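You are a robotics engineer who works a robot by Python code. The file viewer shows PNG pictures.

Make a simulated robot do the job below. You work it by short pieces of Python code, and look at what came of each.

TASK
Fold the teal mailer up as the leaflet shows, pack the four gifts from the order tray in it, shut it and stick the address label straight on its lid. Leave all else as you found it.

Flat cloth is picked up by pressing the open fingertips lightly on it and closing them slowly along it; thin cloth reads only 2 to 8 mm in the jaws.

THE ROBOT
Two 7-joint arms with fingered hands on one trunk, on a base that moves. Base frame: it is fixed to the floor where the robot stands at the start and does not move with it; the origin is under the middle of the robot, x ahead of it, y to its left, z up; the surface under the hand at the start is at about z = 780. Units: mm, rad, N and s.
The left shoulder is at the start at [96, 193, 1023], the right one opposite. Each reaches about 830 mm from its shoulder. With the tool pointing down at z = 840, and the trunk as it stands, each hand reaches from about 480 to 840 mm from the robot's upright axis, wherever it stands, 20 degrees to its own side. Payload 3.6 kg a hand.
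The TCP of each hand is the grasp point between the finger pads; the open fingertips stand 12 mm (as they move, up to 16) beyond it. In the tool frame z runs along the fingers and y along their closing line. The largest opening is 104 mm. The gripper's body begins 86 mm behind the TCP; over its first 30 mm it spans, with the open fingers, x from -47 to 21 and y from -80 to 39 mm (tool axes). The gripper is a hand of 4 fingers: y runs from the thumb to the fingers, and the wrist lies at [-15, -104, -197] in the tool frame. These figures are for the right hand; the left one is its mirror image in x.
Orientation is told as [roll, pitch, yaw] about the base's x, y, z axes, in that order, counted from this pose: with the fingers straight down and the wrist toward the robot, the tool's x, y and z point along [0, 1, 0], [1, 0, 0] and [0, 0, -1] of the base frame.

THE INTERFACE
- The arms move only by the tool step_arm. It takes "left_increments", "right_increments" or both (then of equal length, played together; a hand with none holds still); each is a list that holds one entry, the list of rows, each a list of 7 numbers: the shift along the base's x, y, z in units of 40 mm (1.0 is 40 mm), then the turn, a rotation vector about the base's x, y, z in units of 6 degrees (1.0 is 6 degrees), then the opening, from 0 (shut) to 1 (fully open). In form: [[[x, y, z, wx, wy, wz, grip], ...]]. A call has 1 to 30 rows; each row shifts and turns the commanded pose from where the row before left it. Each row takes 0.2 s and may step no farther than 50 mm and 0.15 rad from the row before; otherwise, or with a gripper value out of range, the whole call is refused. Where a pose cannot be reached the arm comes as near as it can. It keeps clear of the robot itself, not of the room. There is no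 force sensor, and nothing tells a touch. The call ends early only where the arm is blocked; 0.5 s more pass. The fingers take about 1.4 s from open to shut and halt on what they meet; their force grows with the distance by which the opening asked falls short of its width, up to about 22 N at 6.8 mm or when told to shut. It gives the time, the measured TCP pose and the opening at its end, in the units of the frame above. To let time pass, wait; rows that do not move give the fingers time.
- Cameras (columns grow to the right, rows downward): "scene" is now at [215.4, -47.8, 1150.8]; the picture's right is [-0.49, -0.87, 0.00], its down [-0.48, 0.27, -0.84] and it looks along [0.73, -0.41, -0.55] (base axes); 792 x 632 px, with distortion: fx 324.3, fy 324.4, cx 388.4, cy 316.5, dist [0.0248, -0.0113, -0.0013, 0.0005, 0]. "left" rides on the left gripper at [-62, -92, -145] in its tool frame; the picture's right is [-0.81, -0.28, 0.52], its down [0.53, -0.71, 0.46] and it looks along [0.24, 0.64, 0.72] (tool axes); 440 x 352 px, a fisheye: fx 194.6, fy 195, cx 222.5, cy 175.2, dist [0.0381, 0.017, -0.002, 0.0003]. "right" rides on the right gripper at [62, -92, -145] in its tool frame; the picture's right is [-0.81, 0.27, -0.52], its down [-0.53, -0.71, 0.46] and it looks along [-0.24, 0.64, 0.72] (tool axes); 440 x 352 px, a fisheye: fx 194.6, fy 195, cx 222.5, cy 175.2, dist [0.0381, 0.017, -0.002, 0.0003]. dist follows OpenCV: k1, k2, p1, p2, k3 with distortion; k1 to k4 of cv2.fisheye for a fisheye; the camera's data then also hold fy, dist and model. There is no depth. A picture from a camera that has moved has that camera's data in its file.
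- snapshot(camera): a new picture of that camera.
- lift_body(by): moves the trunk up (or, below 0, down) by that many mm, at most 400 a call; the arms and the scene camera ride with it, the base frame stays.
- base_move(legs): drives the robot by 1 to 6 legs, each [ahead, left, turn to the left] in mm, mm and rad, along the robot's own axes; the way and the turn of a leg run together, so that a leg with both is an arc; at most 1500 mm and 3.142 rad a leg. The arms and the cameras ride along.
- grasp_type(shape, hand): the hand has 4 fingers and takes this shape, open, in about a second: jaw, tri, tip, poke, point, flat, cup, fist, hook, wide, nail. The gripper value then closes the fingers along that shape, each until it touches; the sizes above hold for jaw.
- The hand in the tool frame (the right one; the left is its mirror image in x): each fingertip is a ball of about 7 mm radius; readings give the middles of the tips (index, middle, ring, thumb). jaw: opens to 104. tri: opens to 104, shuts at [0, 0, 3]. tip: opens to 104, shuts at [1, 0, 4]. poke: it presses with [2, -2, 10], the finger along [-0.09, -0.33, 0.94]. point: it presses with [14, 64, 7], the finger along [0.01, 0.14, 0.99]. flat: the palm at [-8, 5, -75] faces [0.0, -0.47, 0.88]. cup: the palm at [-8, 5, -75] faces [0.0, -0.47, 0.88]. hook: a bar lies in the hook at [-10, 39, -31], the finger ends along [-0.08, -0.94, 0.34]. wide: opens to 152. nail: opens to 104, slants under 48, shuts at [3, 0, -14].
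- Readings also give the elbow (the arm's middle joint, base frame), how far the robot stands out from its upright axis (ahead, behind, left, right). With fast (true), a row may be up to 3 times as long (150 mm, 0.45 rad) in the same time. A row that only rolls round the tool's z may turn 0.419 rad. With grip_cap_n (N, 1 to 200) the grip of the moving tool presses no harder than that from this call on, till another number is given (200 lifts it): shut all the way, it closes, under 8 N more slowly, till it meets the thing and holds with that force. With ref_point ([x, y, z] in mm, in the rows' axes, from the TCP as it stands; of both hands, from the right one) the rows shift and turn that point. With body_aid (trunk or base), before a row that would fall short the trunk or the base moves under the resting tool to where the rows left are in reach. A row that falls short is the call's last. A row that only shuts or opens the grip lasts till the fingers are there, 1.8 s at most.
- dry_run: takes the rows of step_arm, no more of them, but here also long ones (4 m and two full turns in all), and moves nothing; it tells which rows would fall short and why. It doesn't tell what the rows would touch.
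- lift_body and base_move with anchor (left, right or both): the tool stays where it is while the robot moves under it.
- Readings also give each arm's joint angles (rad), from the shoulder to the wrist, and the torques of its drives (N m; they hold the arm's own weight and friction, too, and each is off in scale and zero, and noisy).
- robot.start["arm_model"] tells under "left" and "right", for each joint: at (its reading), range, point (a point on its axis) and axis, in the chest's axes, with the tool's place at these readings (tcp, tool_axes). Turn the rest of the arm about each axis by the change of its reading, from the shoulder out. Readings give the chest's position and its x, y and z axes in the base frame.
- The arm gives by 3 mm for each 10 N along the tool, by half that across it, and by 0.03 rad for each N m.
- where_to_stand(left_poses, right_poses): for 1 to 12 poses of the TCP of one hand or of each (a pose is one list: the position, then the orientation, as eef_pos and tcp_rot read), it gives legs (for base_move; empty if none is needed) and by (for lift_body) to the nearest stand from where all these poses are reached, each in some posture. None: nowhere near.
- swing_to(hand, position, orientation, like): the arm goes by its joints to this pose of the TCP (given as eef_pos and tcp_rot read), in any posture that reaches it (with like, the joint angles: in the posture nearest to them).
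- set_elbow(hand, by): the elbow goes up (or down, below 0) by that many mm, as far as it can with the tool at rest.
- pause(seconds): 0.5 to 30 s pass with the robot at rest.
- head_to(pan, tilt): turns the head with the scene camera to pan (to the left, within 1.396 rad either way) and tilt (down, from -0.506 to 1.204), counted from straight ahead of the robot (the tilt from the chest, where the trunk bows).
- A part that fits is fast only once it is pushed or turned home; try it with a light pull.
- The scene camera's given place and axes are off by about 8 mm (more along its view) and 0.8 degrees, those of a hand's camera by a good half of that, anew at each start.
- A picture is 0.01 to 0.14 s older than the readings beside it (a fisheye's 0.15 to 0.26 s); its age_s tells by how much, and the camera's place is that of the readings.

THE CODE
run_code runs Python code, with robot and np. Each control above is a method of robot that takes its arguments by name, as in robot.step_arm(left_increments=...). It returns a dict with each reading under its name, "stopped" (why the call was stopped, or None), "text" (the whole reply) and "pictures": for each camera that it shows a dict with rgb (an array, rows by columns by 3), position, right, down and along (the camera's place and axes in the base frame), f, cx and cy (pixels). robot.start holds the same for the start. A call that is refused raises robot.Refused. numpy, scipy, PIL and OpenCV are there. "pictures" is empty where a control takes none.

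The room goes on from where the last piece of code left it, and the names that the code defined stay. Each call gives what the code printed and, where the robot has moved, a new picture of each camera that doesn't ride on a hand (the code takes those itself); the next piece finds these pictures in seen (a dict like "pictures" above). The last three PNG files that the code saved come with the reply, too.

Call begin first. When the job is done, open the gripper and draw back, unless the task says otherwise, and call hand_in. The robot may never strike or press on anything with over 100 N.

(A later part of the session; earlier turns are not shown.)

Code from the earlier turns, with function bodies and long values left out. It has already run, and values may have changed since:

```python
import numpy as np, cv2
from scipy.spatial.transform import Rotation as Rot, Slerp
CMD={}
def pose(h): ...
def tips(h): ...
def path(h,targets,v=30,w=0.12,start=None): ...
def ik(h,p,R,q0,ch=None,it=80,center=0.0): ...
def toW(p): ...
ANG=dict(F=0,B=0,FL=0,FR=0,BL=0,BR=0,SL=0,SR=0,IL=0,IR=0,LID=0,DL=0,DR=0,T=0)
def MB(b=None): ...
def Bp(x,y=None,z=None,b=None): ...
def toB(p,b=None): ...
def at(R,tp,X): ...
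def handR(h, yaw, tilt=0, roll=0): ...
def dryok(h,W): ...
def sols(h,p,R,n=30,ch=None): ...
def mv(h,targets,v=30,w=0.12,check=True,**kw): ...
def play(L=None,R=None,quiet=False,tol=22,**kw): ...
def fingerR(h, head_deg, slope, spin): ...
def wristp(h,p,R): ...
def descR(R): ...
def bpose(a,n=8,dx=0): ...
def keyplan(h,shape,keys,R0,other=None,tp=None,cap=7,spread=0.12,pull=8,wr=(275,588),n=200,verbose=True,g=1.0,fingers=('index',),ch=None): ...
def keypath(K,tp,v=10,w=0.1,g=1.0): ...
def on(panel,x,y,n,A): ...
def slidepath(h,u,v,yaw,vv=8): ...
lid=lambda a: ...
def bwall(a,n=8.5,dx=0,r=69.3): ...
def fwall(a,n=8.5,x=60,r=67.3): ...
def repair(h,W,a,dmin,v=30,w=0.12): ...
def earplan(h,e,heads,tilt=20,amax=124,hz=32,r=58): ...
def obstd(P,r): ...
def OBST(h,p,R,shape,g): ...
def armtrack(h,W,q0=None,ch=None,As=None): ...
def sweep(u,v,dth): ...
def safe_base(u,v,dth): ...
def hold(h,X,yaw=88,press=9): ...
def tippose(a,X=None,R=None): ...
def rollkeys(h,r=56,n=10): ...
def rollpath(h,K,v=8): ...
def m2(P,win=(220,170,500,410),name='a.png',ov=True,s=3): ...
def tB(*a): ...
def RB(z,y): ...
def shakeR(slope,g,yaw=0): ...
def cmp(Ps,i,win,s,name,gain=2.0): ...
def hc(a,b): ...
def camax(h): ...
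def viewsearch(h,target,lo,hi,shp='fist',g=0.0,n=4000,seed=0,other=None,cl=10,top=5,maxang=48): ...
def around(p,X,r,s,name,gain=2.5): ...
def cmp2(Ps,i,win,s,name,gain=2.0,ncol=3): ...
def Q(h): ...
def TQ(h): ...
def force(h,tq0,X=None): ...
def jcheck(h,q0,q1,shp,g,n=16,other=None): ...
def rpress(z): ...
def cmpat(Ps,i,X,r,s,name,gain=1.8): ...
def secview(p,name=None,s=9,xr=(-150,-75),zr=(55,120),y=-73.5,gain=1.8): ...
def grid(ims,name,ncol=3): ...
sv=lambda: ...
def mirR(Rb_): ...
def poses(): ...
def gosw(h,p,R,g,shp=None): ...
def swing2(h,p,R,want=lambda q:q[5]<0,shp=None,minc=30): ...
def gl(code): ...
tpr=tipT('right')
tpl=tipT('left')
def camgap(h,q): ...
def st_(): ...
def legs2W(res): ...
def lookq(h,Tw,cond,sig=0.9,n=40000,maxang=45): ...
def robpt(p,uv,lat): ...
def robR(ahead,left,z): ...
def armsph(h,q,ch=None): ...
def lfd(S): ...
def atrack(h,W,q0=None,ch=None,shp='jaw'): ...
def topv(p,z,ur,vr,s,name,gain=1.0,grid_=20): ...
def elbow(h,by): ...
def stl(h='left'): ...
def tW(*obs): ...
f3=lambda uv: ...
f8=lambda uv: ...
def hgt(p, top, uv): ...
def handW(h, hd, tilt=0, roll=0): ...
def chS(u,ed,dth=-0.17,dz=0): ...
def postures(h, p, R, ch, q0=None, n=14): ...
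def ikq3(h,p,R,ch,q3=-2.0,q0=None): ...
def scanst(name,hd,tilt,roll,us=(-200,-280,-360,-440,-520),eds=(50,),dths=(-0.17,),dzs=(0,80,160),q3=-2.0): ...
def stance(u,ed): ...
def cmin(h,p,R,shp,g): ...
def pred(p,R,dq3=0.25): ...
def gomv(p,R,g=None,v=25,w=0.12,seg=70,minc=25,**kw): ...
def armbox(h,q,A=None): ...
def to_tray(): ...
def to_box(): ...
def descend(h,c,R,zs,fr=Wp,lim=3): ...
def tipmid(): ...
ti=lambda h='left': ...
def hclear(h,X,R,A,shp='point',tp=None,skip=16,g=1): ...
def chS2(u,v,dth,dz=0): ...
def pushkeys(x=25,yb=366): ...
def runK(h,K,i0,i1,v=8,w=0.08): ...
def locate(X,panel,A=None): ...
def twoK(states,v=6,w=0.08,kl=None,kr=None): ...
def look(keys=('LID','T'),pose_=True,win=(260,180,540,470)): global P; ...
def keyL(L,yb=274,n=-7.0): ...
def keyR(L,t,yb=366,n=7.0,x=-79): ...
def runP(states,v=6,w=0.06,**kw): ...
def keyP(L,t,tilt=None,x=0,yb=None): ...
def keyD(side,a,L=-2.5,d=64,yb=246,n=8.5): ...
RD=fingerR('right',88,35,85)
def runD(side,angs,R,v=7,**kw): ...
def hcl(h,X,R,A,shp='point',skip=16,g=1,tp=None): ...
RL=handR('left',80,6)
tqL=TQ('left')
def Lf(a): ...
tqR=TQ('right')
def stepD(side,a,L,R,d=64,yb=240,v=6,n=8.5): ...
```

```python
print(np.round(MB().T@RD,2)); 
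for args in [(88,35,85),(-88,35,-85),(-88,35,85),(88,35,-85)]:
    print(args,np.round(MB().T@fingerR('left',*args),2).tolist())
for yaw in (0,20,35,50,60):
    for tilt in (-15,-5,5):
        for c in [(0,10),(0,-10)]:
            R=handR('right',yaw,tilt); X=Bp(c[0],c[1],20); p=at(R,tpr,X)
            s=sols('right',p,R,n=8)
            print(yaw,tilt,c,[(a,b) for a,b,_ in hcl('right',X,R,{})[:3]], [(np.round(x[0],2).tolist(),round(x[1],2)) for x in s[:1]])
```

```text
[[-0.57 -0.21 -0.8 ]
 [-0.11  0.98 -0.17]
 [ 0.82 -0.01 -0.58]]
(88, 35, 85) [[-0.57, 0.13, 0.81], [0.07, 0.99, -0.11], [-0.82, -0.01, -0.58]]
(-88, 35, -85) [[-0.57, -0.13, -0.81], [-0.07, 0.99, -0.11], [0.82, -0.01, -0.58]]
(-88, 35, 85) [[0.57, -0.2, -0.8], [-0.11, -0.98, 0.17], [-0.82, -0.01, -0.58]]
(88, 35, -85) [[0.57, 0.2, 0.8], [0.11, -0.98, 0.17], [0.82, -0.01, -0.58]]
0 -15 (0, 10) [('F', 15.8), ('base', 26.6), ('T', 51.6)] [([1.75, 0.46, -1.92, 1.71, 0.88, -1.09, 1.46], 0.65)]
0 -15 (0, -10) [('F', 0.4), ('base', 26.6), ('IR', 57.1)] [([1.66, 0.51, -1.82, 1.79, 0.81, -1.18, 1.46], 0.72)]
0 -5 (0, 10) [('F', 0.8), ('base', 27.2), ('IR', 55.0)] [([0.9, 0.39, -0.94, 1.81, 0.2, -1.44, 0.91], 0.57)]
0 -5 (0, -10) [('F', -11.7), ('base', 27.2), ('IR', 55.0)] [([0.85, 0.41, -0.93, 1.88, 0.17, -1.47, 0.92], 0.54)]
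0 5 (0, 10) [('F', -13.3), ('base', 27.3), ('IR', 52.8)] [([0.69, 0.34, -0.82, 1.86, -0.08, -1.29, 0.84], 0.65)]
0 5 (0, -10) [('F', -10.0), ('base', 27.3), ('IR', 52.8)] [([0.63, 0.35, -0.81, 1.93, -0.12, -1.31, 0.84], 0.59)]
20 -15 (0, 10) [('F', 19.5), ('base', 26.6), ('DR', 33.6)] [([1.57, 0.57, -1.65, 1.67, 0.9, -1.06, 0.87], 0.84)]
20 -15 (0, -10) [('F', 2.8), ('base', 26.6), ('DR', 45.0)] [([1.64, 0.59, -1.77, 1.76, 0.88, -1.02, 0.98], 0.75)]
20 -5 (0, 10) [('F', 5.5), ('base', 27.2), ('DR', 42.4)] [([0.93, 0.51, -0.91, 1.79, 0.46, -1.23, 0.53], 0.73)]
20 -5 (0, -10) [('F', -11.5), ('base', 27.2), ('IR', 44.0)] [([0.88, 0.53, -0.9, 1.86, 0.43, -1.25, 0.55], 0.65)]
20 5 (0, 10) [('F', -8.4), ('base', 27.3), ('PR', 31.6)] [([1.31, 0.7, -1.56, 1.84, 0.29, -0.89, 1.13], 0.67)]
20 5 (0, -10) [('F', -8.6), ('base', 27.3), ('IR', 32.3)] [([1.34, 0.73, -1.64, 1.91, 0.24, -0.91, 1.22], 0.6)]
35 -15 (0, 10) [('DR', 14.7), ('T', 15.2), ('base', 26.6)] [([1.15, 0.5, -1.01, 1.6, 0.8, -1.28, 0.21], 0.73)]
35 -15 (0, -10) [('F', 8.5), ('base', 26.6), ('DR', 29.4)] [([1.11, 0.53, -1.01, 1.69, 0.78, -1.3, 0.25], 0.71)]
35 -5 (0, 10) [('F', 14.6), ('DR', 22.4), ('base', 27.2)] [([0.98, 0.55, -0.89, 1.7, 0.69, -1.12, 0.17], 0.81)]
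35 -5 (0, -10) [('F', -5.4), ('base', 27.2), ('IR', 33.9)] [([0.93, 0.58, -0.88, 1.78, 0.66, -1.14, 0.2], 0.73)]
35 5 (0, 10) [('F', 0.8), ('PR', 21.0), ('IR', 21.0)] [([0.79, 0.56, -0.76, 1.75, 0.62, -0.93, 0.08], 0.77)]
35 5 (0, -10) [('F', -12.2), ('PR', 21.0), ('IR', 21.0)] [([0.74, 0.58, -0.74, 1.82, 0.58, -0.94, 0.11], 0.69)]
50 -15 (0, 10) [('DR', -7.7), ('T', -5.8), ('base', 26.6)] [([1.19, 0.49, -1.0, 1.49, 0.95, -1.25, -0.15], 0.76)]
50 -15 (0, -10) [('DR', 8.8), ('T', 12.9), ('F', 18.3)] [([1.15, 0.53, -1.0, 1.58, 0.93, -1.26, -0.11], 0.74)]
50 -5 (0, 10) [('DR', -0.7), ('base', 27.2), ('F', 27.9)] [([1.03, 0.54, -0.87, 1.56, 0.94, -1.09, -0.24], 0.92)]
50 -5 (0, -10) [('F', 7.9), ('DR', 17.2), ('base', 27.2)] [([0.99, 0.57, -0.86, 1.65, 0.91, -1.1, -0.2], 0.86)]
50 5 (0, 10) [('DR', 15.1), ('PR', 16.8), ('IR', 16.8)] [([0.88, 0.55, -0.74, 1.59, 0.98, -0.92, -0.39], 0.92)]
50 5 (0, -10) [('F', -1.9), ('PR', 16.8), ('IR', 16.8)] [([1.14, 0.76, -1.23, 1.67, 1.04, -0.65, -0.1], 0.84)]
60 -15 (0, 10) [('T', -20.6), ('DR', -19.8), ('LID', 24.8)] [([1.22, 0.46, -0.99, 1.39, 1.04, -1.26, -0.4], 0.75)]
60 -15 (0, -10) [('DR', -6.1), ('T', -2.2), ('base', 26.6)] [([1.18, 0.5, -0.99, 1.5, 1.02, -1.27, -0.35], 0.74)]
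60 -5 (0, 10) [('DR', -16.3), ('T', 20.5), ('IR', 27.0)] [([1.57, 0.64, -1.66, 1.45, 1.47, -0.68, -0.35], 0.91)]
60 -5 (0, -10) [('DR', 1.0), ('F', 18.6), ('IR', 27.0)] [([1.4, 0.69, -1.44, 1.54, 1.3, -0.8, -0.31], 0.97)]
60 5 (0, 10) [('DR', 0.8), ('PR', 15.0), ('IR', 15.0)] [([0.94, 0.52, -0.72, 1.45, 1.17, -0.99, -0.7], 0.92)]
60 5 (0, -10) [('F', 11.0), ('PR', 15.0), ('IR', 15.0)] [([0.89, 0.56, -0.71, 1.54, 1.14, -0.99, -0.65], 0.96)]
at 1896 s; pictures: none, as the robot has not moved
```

```python
Mx=np.diag([-1.,1,1]); RDL=MB()@Mx@(MB().T@RD)@Mx; print(np.linalg.det(RDL))
for yaw,tilt,c in [(20,-15,(0,12)),(15,-15,(-10,15)),(10,-18,(0,12)),(25,-12,(-10,15))]:
    R=handR('right',yaw,tilt); X=Bp(c[0],c[1],20)
    print(yaw,tilt,c,[(a,b) for a,b,_ in hcl('right',X,R,{'LID':2})[:3]],[(a,b) for a,b,_ in hcl('right',X,R,{'LID':22})[:3]])
for a,L in [(-10,2),(30,18),(60,15),(90,8),(116,4)]:
    X,A=keyD('left',a,L=L,d=64,yb=240); p=at(RDL,tpl,X)
    s=sols('left',p,RDL,n=12)
    print(a,toW(p).round(0),toW(wristp('left',p,RDL)).round(0),[(np.round(x[0],2).tolist(),round(x[1],2)) for x in s[:2]], pred(p,RDL))
```

```text
1.0000000000000007
20 -15 (0, 12) [('F', 21.3), ('base', 26.6), ('DR', 32.5)] [('T', -20.3), ('DR', 16.8), ('F', 21.3)]
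15 -15 (-10, 15) [('F', 22.6), ('base', 26.6), ('T', 35.8)] [('T', -18.6), ('F', 22.6), ('base', 26.6)]
10 -18 (0, 12) [('F', 23.6), ('base', 26.4), ('T', 30.9)] [('T', -23.1), ('F', 23.6), ('base', 26.4)]
25 -12 (-10, 15) [('F', 21.8), ('base', 26.9), ('DR', 35.1)] [('T', -16.7), ('DR', 16.0), ('F', 21.8)]
-10 [-100.  634.  154.] [-282.  554.  256.] [([0.87, 0.74, -0.41, 1.47, 1.67, -0.94, 0.18], 1.04), ([1.17, 0.97, -1.0, 1.47, 2.12, -0.63, 0.03], 0.75)] ([(147, 0.87, 75), (147, 1.04, 74)], 150)
30 [-94. 569. 143.] [-276.  490.  245.] [([0.62, 0.86, -0.35, 1.74, 1.67, -0.82, 0.24], 0.78), ([1.26, 1.17, -1.33, 1.74, 2.38, -0.38, -0.13], 0.49)] ([(191, 0.78, 79), (191, 0.78, 79)], 194)
60 [-72. 548. 139.] [-254.  469.  241.] [([0.56, 0.87, -0.37, 1.84, 1.6, -0.75, 0.33], 0.67), ([1.58, 1.19, -1.78, 1.84, -0.34, 0.2, 2.66], 0.35)] ([(216, 0.67, 83), (216, 0.67, 82)], 219)
90 [-41. 546. 145.] [-223.  467.  248.] [([0.6, 0.84, -0.43, 1.9, 1.47, -0.73, 0.47], 0.61), ([0.94, 1.08, -0.96, 1.9, -1.46, 0.4, -2.68], 0.32)] ([(239, 0.61, 87), (239, 0.61, 87)], 241)
116 [-12. 556. 150.] [-194.  477.  253.] [([0.66, 0.77, -0.48, 1.9, 1.35, -0.75, 0.57], 0.61), ([0.92, 0.98, -0.89, 1.9, 1.47, -0.47, 0.65], 0.61)] ([(253, 0.61, 91), (253, 0.61, 89)], 256)
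at 1896 s; pictures: none, as the robot has not moved
```

```python
for X in [(12,14,28),(12,-10,45),(5,-30,70),(-30,-38,110),(-150,-55,150)]:
    gomv(at(RL,tpl,Bp(*X)),RL,1,v=18)
print(ti('left'))
for t in np.linspace(0,1,5):
    Rk=Rot.from_rotvec(t*Rot.from_matrix(RDL@RL.T).as_rotvec()).as_matrix()@RL; X=Bp(*(np.array([-150,-55,150])*(1-t)+t*np.array([-220,0,166])))
    print(t,[(a,b) for a,b,_ in hcl('left',X,Rk,{})[:2]])
gomv(at(RDL,tpl,Bp(-220,0,166)),RDL,1,v=18)
gomv(at(RDL,tpl,Bp(-222,90,166)),RDL,1,v=18); print(ti('left'))
look(keys=('LID','DR','DL','T'),win=(200,200,580,460))
```

```text
elbow [-219.  352.  232.] [ 1.12  0.38 -0.85  1.22  1.34 -1.04 -0.95] leaf arm 252 hand 279 cam 35 tcp [ 35.3 622.6  21.9]
  elbow [-240.  337.  237.] [ 1.09  0.46 -0.88  1.41  1.31 -1.04 -0.82] leaf arm 259 hand 290 cam 37 tcp [ 38.6 598.7  39.1]
  elbow [-265.  328.  241.] [ 1.07  0.53 -0.86  1.57  1.29 -1.08 -0.72] leaf arm 264 hand 296 cam 38 tcp [ 31.8 578.8  64.1]
  elbow [-293.  318.  255.] [ 1.08  0.64 -0.8   1.7   1.36 -1.14 -0.68] leaf arm 259 hand 281 cam 34 tcp [ -1.5 567.5 102.9]
  elbow [-364.  267.  295.] [ 0.99  0.94 -0.62  1.78  1.63 -1.22 -0.86] leaf arm 219 hand 220 cam 22 tcp [-119.5  543.4  143.1]
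[-150.2  -57.   149.1]
0.0 [('SL', 80.0), ('PL', 80.0)]
0.25 [('DL', 91.6), ('SL', 92.3)]
0.5 [('DL', 90.1), ('SL', 106.5)]
0.75 [('DL', 81.6), ('SL', 121.9)]
1.0 [('DL', 79.8), ('SL', 138.0)]
  elbow [-402.  178.  314.] [ 0.53  1.15 -0.4   1.8   2.05 -0.67  0.03] leaf arm 204 hand 195 cam 74 tcp [-144.1  532.3  157.8]
  elbow [-356.  256.  281.] [ 0.9   0.91 -0.54  1.42  1.95 -0.89  0.01] leaf arm 128 hand 129 cam 67 tcp [-151.2  621.3  156.8]
[-217.8   85.   167.7]
BOX {'u': 88.8, 'v': 612.6, 'yaw': 4.3} {'LID': 2.1, 'DR': 88.5, 'DL': 0.6, 'T': 69.2} score 727
at 1909 s; pictures: scene, a.png, b.png
```

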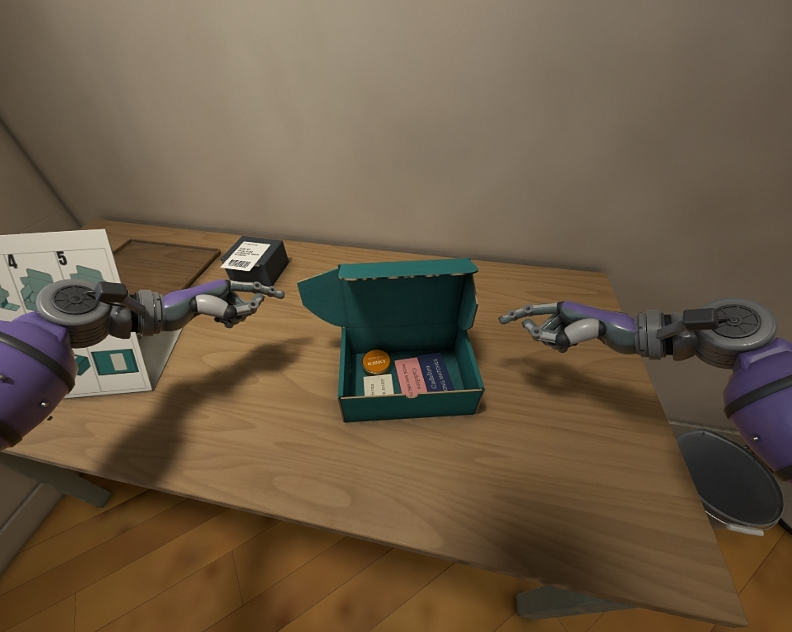

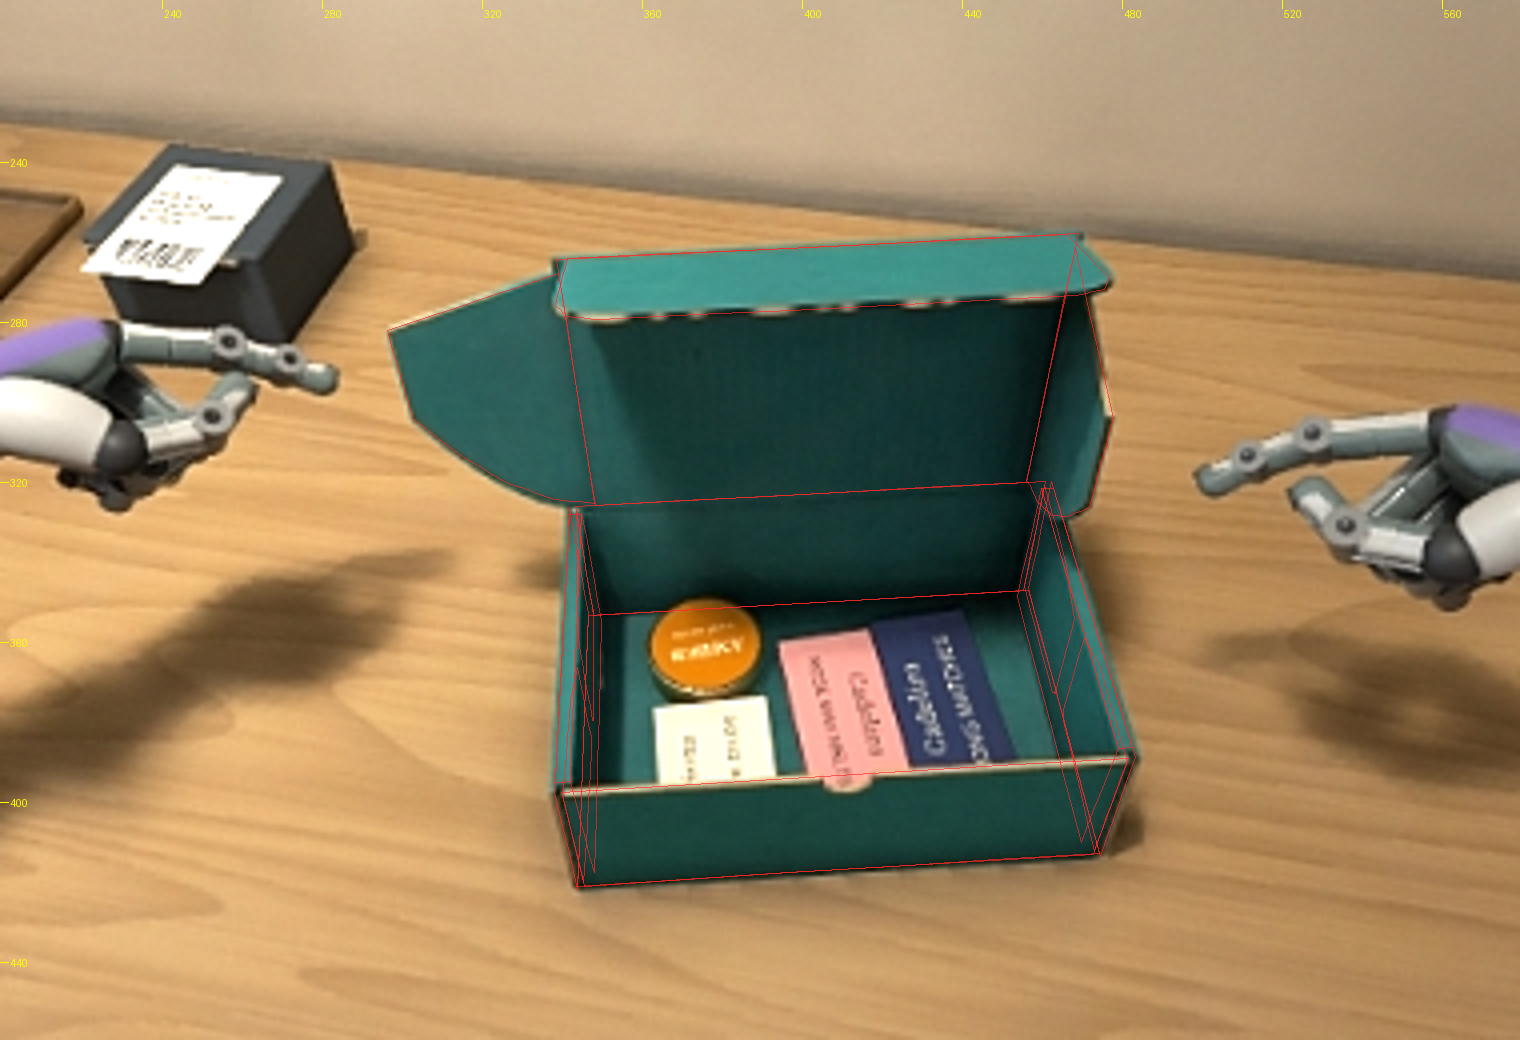

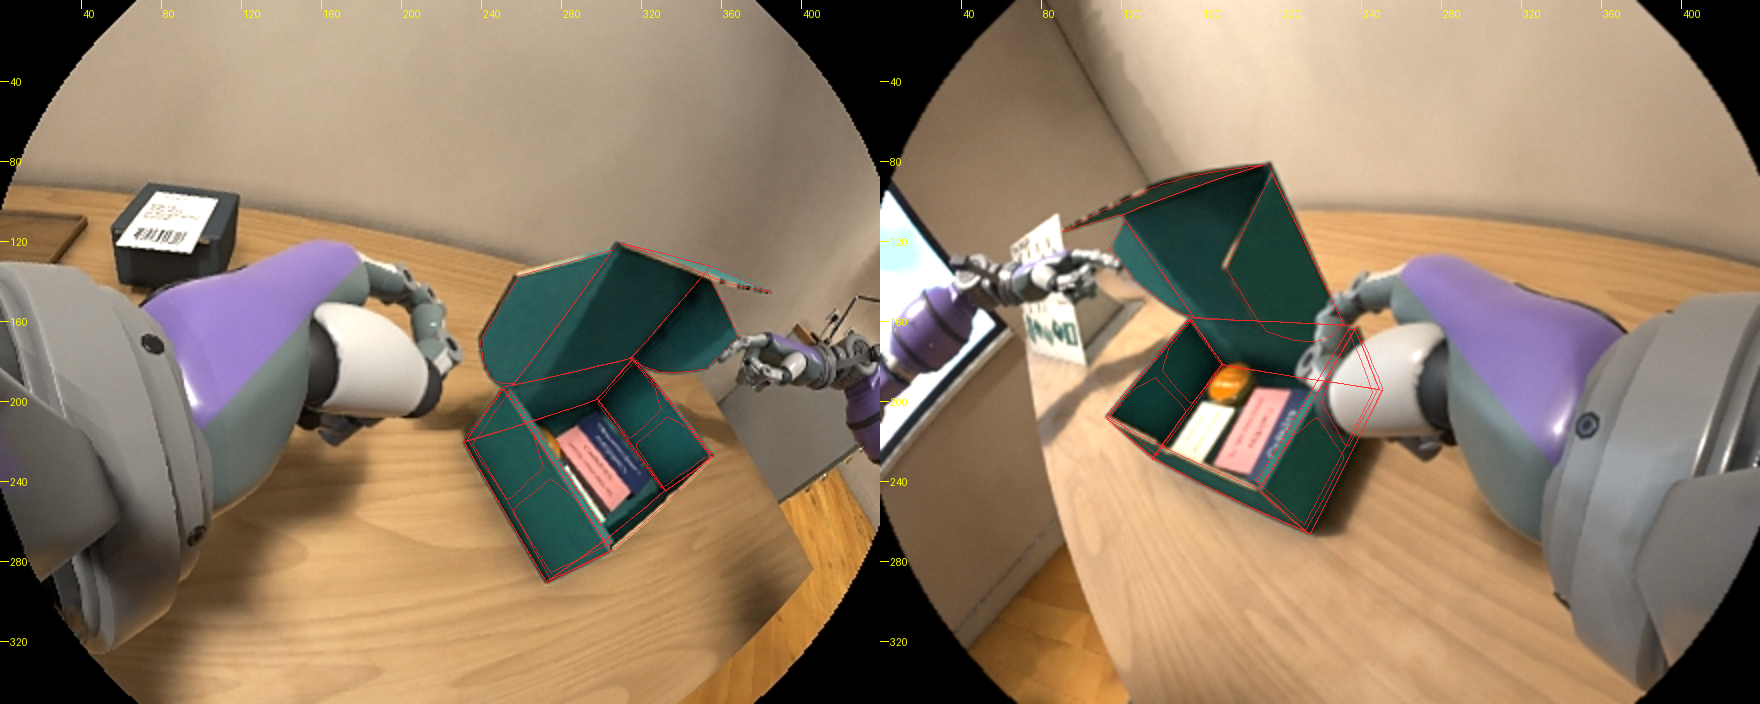

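```python
RH=handR('right',24,-11)
keys=[((170,-70,175),RD),((70,-70,150),RH),((15,-25,110),RH),((2,0,60),RH),((0,14,30),RH)]
tg=[(at(R,tpr,Bp(*X)),R,1) for X,R in keys]
W=path('right',tg,20,0.1); print(len(W))
q=Q('right')
for i,(p,R,g) in enumerate(W):
    q=ik('right',p,R,q) if False else q
    if i%3==0 or i==len(W)-1: print(i,toB(p+R@tpr).round(0),[(a,b) for a,b,_ in hcl('right',p+R@tpr,R,{})[:2]])
print(atrack('right',W,shp='point'))
print(dryok('right',W))
```

```text
25
0 [162. -13. 162.] [('DR', 60.3), ('SR', 95.9)]
3 [170. -70. 175.] [('DR', 93.5), ('SR', 110.9)]
6 [140. -70. 170.] [('DR', 71.5), ('SR', 95.1)]
9 [112. -70. 164.] [('DR', 59.9), ('PR', 85.7)]
12 [ 86. -70. 156.] [('DR', 61.1), ('F', 80.0)]
15 [ 59. -61. 142.] [('DR', 58.2), ('T', 66.6)]
18 [ 26. -34. 118.] [('DR', 38.1), ('T', 54.3)]
21 [ 6. -8. 77.] [('DR', 35.9), ('F', 36.3)]
24 [-0. 14. 30.] [('F', 22.7), ('DR', 31.5)]
{'err': np.float64(0.0), 'margin': np.float64(0.26), 'arm': np.float64(554.0), 'hand': np.float64(480.0), 'cam': np.float64(62.0), 'q': array([ 1.31,  0.6 , -1.31,  1.72,  0.76, -1.15,  0.65]), 'elbow': array([414., 371., 285.])}
every row is in reach
at 1909 s; pictures: scene
```

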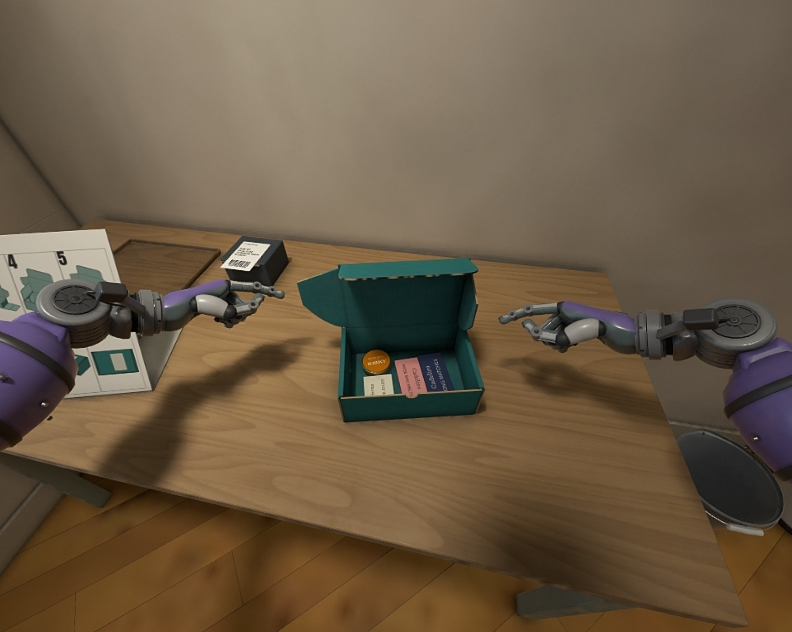

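```python
play(R=W[:16],quiet=True); print(ti('right'),np.round(Q('right'),2),camgap('right',Q('right')))
play(R=W[16:],quiet=True); print(ti('right'),np.round(Q('right'),2),camgap('right',Q('right')))
mv('right',[(at(RH,tpr,Bp(4,12,27)),RH,1)],v=8,quiet=True); tqR=TQ('right')
for z in (23,20,17,14,11,9):
    mv('right',[(at(RH,tpr,Bp(4,12,z)),RH,1)],v=8,check=False,quiet=True); f=force('right',tqR,tips('right')[0]); print(z,ti('right'),f)
    if f[2]<-11: break
look(keys=('LID','DR','DL'),win=(200,200,580,460))
```

```text
[ 58.6 -60.5 140.7] [ 1.03  0.76 -0.74  2.2   0.83 -1.59  0.53] 74
[ 1.  14.3 30.9] [ 1.03  0.48 -0.91  1.72  0.61 -1.33  0.41] 76
23 [ 4.5 11.2 23.2] [-2.   2.5 -2.4]
20 [ 4.  11.4 20.8] [-1.6  2.3 -3.5]
17 [ 3.3 12.2 21.3] [-0.3  0.6 -5.6]
14 [ 4.1 12.8 20.4] [ -0.8   1.  -11.4]
BOX {'u': 88.5, 'v': 612.6, 'yaw': 4.7} {'LID': 2.2, 'DR': 87.4, 'DL': -0.9} score 522
at 1919 s; pictures: scene, a.png, b.png
```

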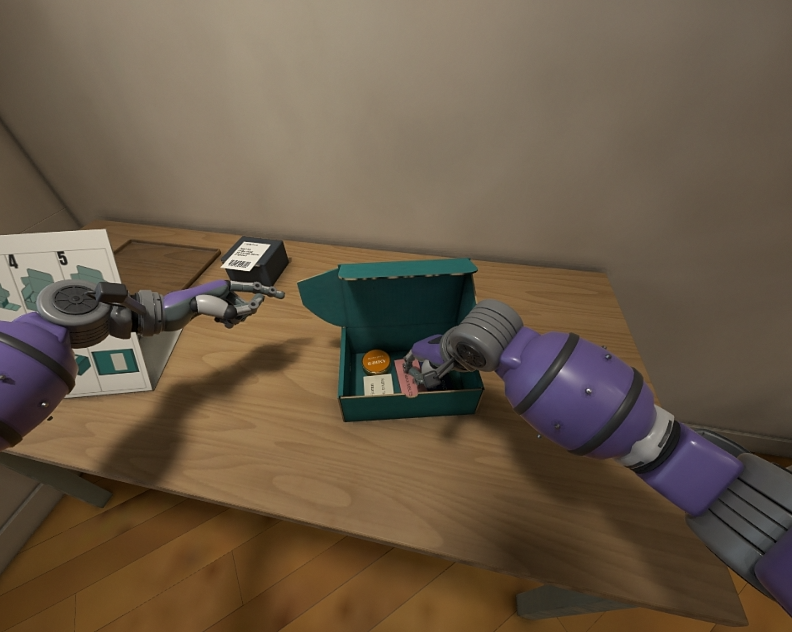

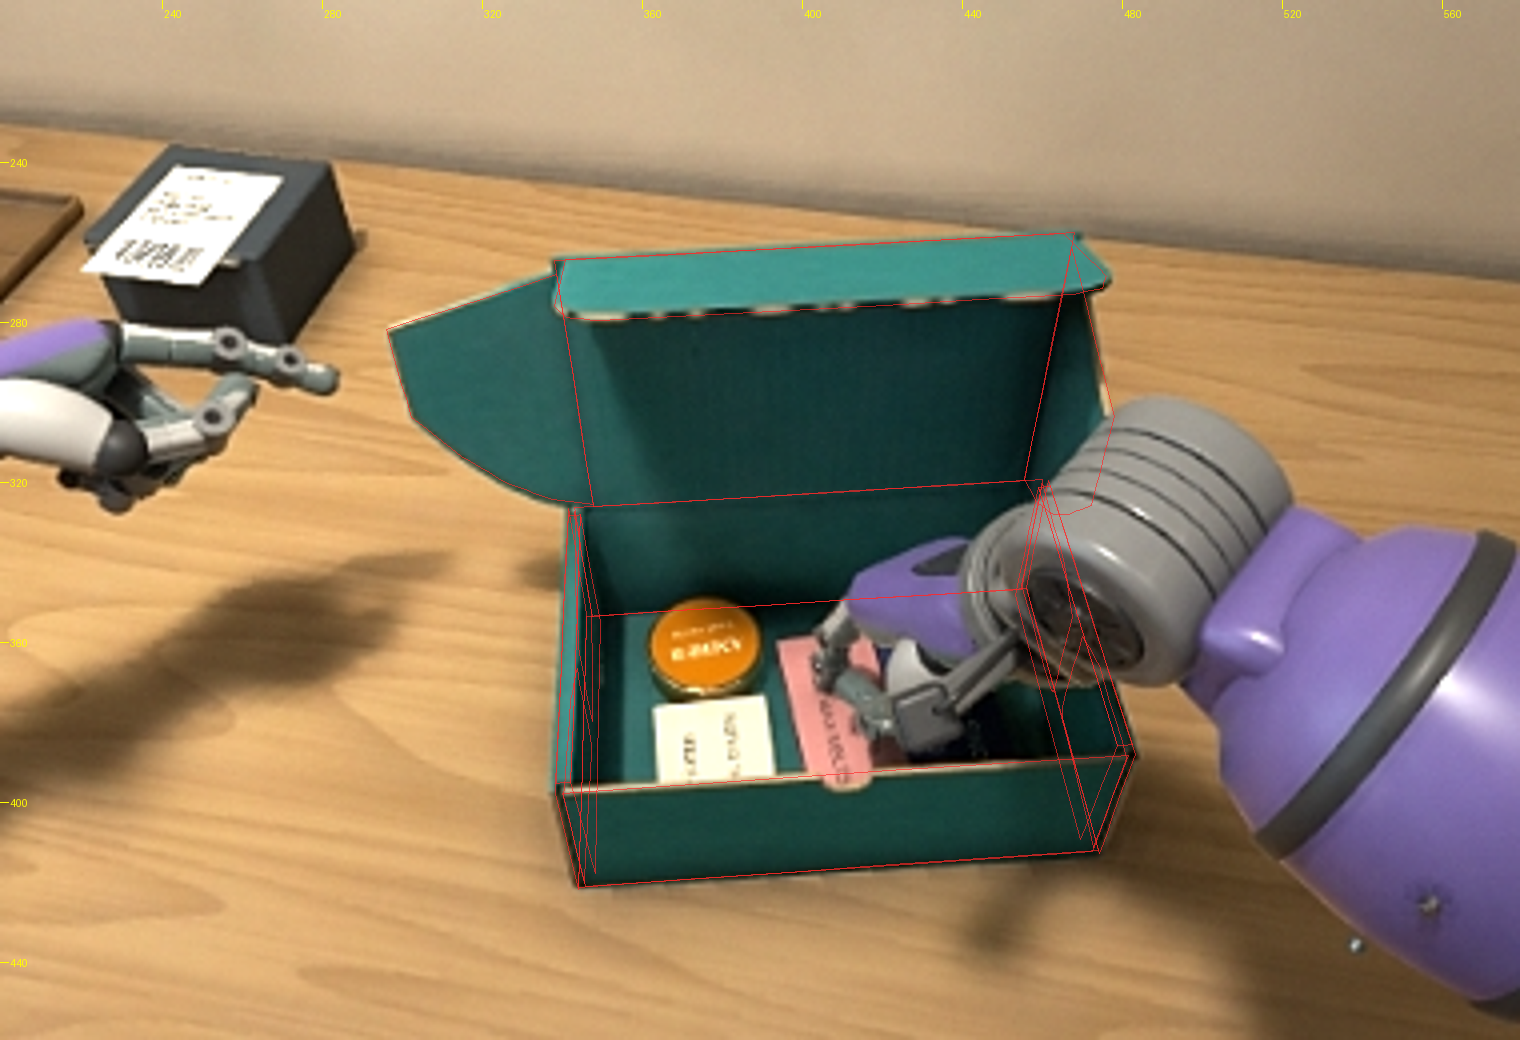

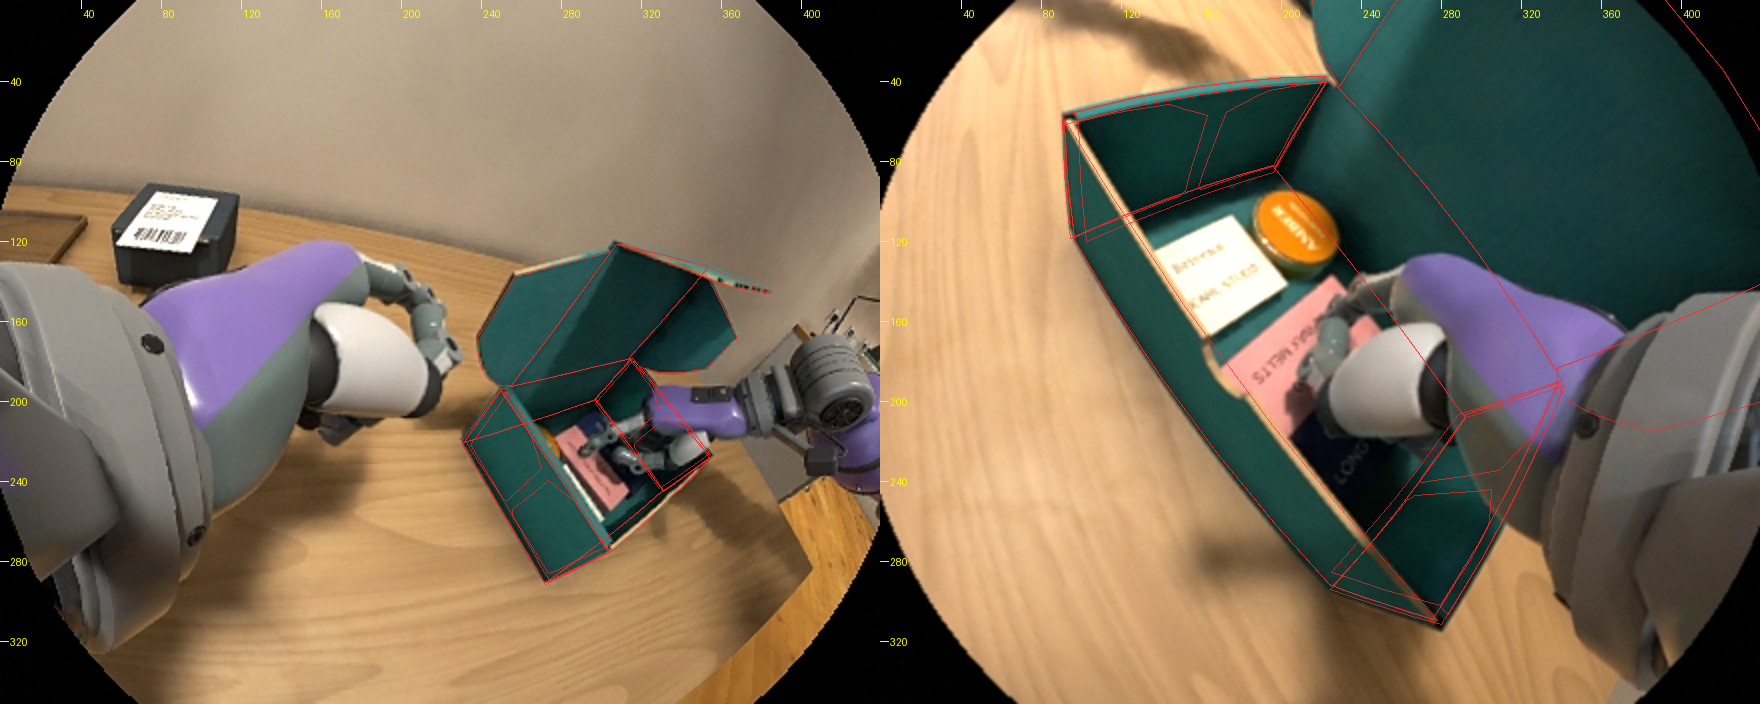

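```python
mv('right',[(at(RH,tpr,Bp(4,12,12.5)),RH,1)],v=8,check=False,quiet=True); print(force('right',tqR,tips('right')[0]))
pL,RLm=pose('left'); print('tip in tool',np.round(RLm.T@(tips('left')[0]-pL),1),'cmd tip',toB(CMD['left'][0]+CMD['left'][1]@tpl).round(1),ti('left'))
X0,_=keyD('left',-12,L=2.2,d=67,yb=240); print(toB(X0), hcl('left',X0,RDL,{})[:2])
mv('left',[(at(RDL,tpl,Bp(-215,98,166)),RDL,1),(at(RDL,tpl,X0),RDL,1)],v=10,quiet=True); print(ti('left'))
tqL=TQ('left')
for a,L in [(0,2.2),(8,7),(16,11),(24,15)]:
    stepD('left',a,L,RDL,d=65.5); print(a,toB(keyD('left',a,L=L,d=65.5,yb=240)[0]).round(1),ti('left'),force('left',tqL,tips('left')[0]),force('right',tqR,tips('right')[0]))
ANG.update(LID=16,DL=24)
look(keys=('LID','DR','DL'),win=(200,200,580,460)); print(locate(ti('left'),'DL'))
```

```text
[ -4.2   4.4 -14.9]
tip in tool [-14.2  61.9   0.2] cmd tip [-220.3   92.   166. ] [-217.3   86.7  167.3]
[-169.77   98.74  164.74] [('DL', 6.9, [-195.0, 72.0, 184.0]), ('LID', 71.8, [-183.0, 100.0, 174.0])]
[-166.6   95.1  166.4]
0 [-171.5   85.   164.4] [-168.5   82.6  167.3] [-0.2 -0.9 -0.8] [ -3.1   3.  -13.9]
8 [-172.    69.2  163.8] [-168.6   67.   165. ] [-0.6 -1.1 -1.1] [ -2.3   1.4 -13.3]
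16 [-171.3   54.6  161.4] [-170.9   53.   163.2] [-2.1 -3.2 -1.5] [ -0.6   0.8 -11.6]
24 [-169.3   40.6  157.4] [-165.    38.9  158.6] [-1.9 -3.7 -2.1] [-0.8  0.1 -9.9]
BOX {'u': 88.5, 'v': 611.0, 'yaw': 4.6} {'LID': 17.6, 'DR': 85.3, 'DL': 21.8} score 503
[-166.4  242.1    7.8]
at 1926 s; pictures: scene, a.png, b.png
```

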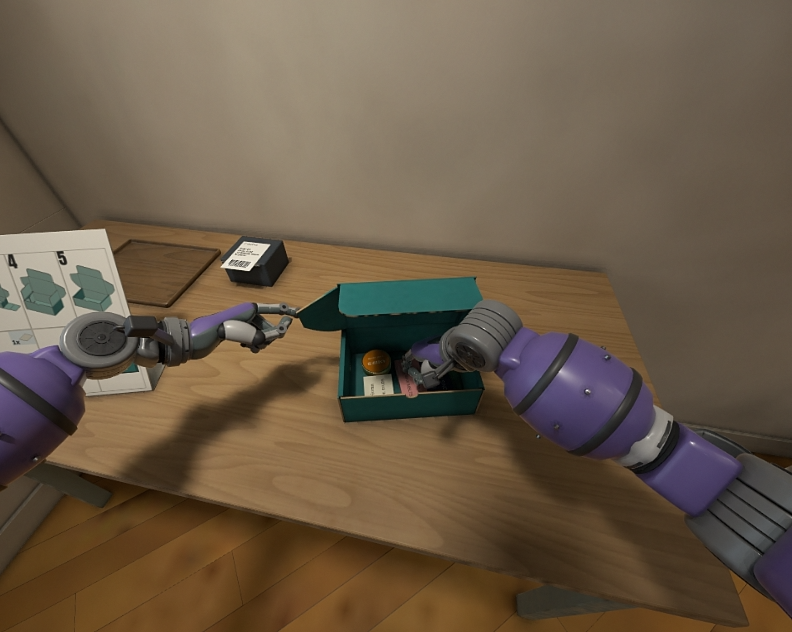

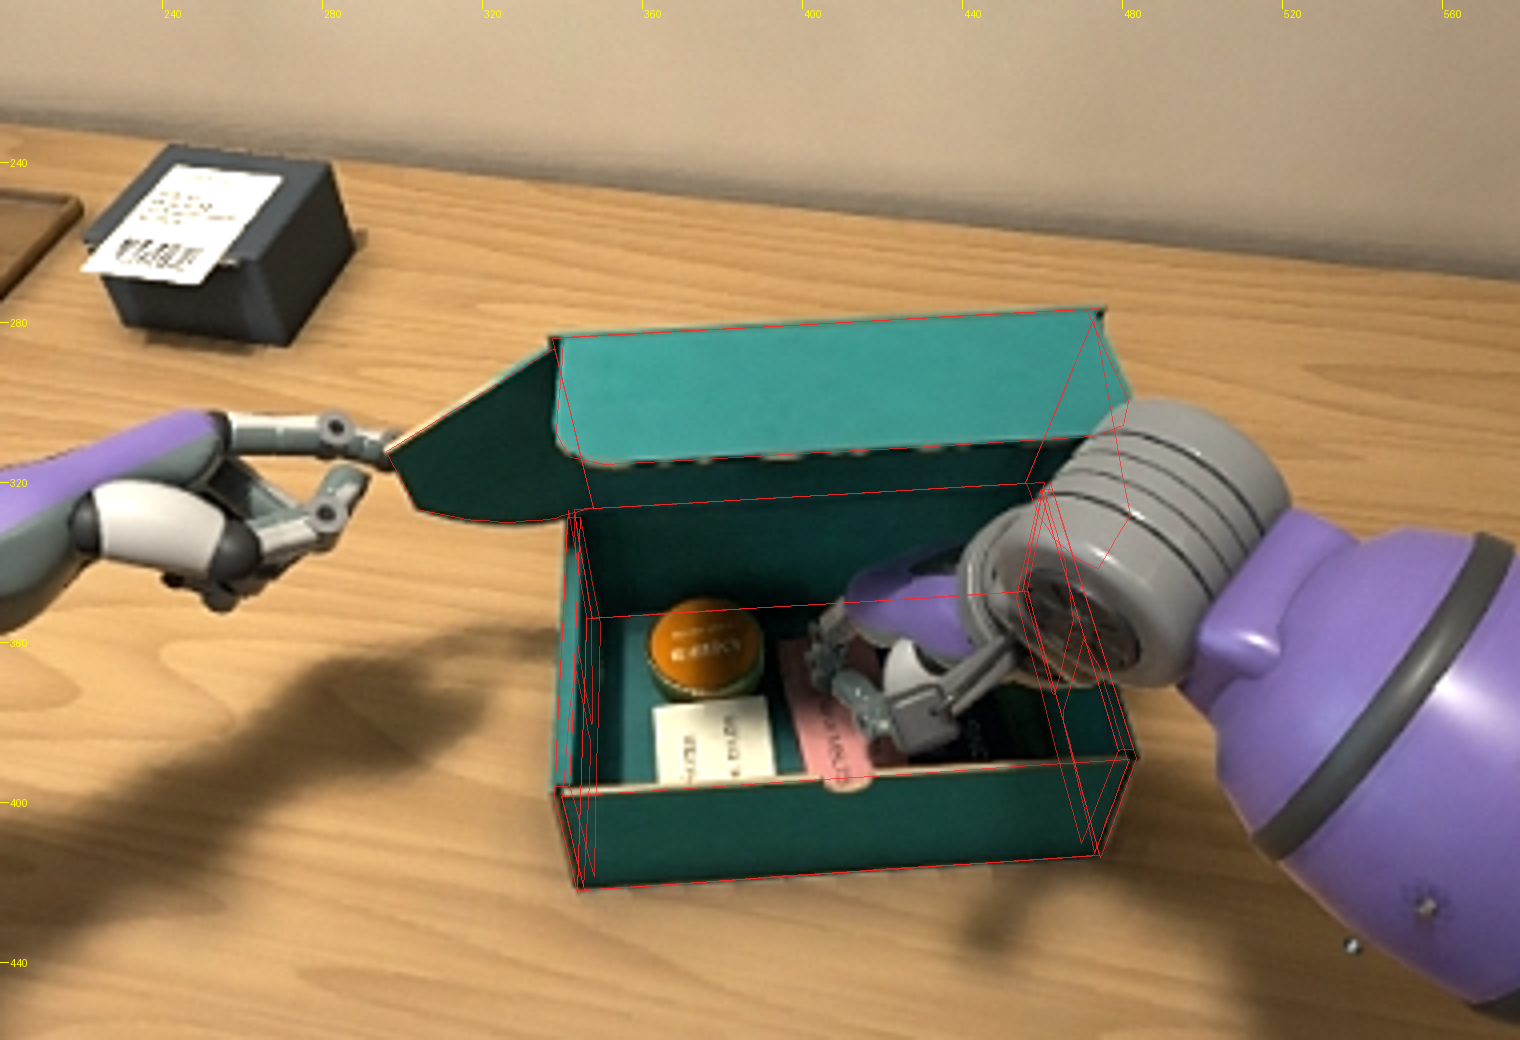

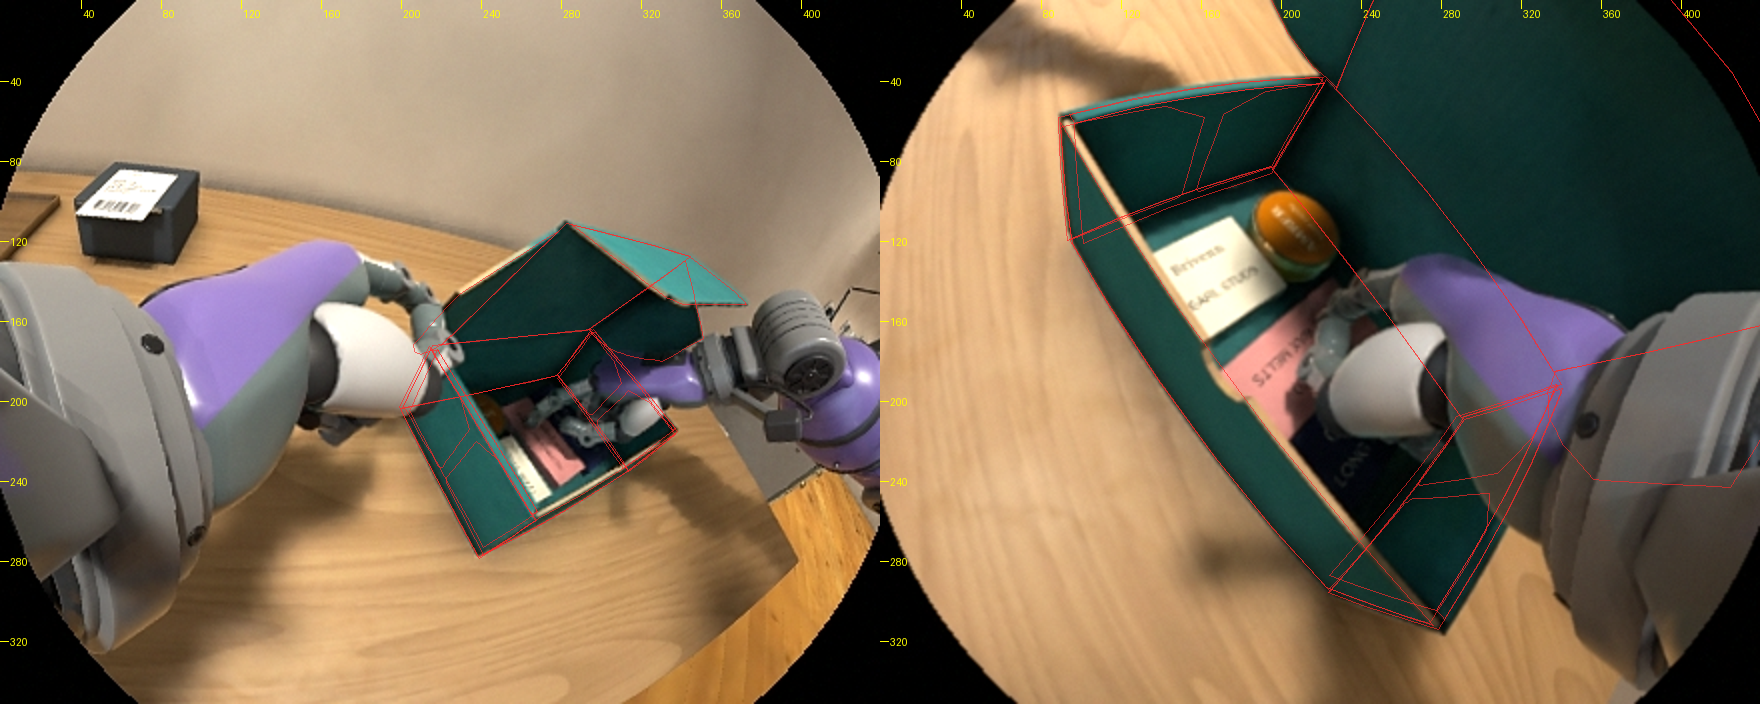

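```python
for a,L in [(33,19),(42,20),(52,19)]:
    stepD('left',a,L,RDL,d=65.5); print(a,ti('left'),force('left',tqL,tips('left')[0]),force('right',tqR,tips('right')[0]))
ANG.update(LID=19,DL=52)
look(keys=('LID','DL'),win=(220,220,540,450)); print(locate(ti('left'),'DL'))
```

```text
33 [-163.9   26.4  155.2] [-2.4 -6.  -3.8] [ 0.9 -1.8 -9.3]
42 [-159.6   16.8  150.1] [ -5.4 -11.5  -0.3] [ -0.8   0.6 -12. ]
52 [-154.7   12.4  149.7] [ -2.  -12.4  -2.2] [ -0.6  -0.3 -10.7]
BOX {'u': 90.2, 'v': 608.3, 'yaw': 5.4} {'LID': 19.6, 'DL': 43.5} score 498
[-167.7  241.4    7.5]
at 1930 s; pictures: scene, a.png, b.png
```

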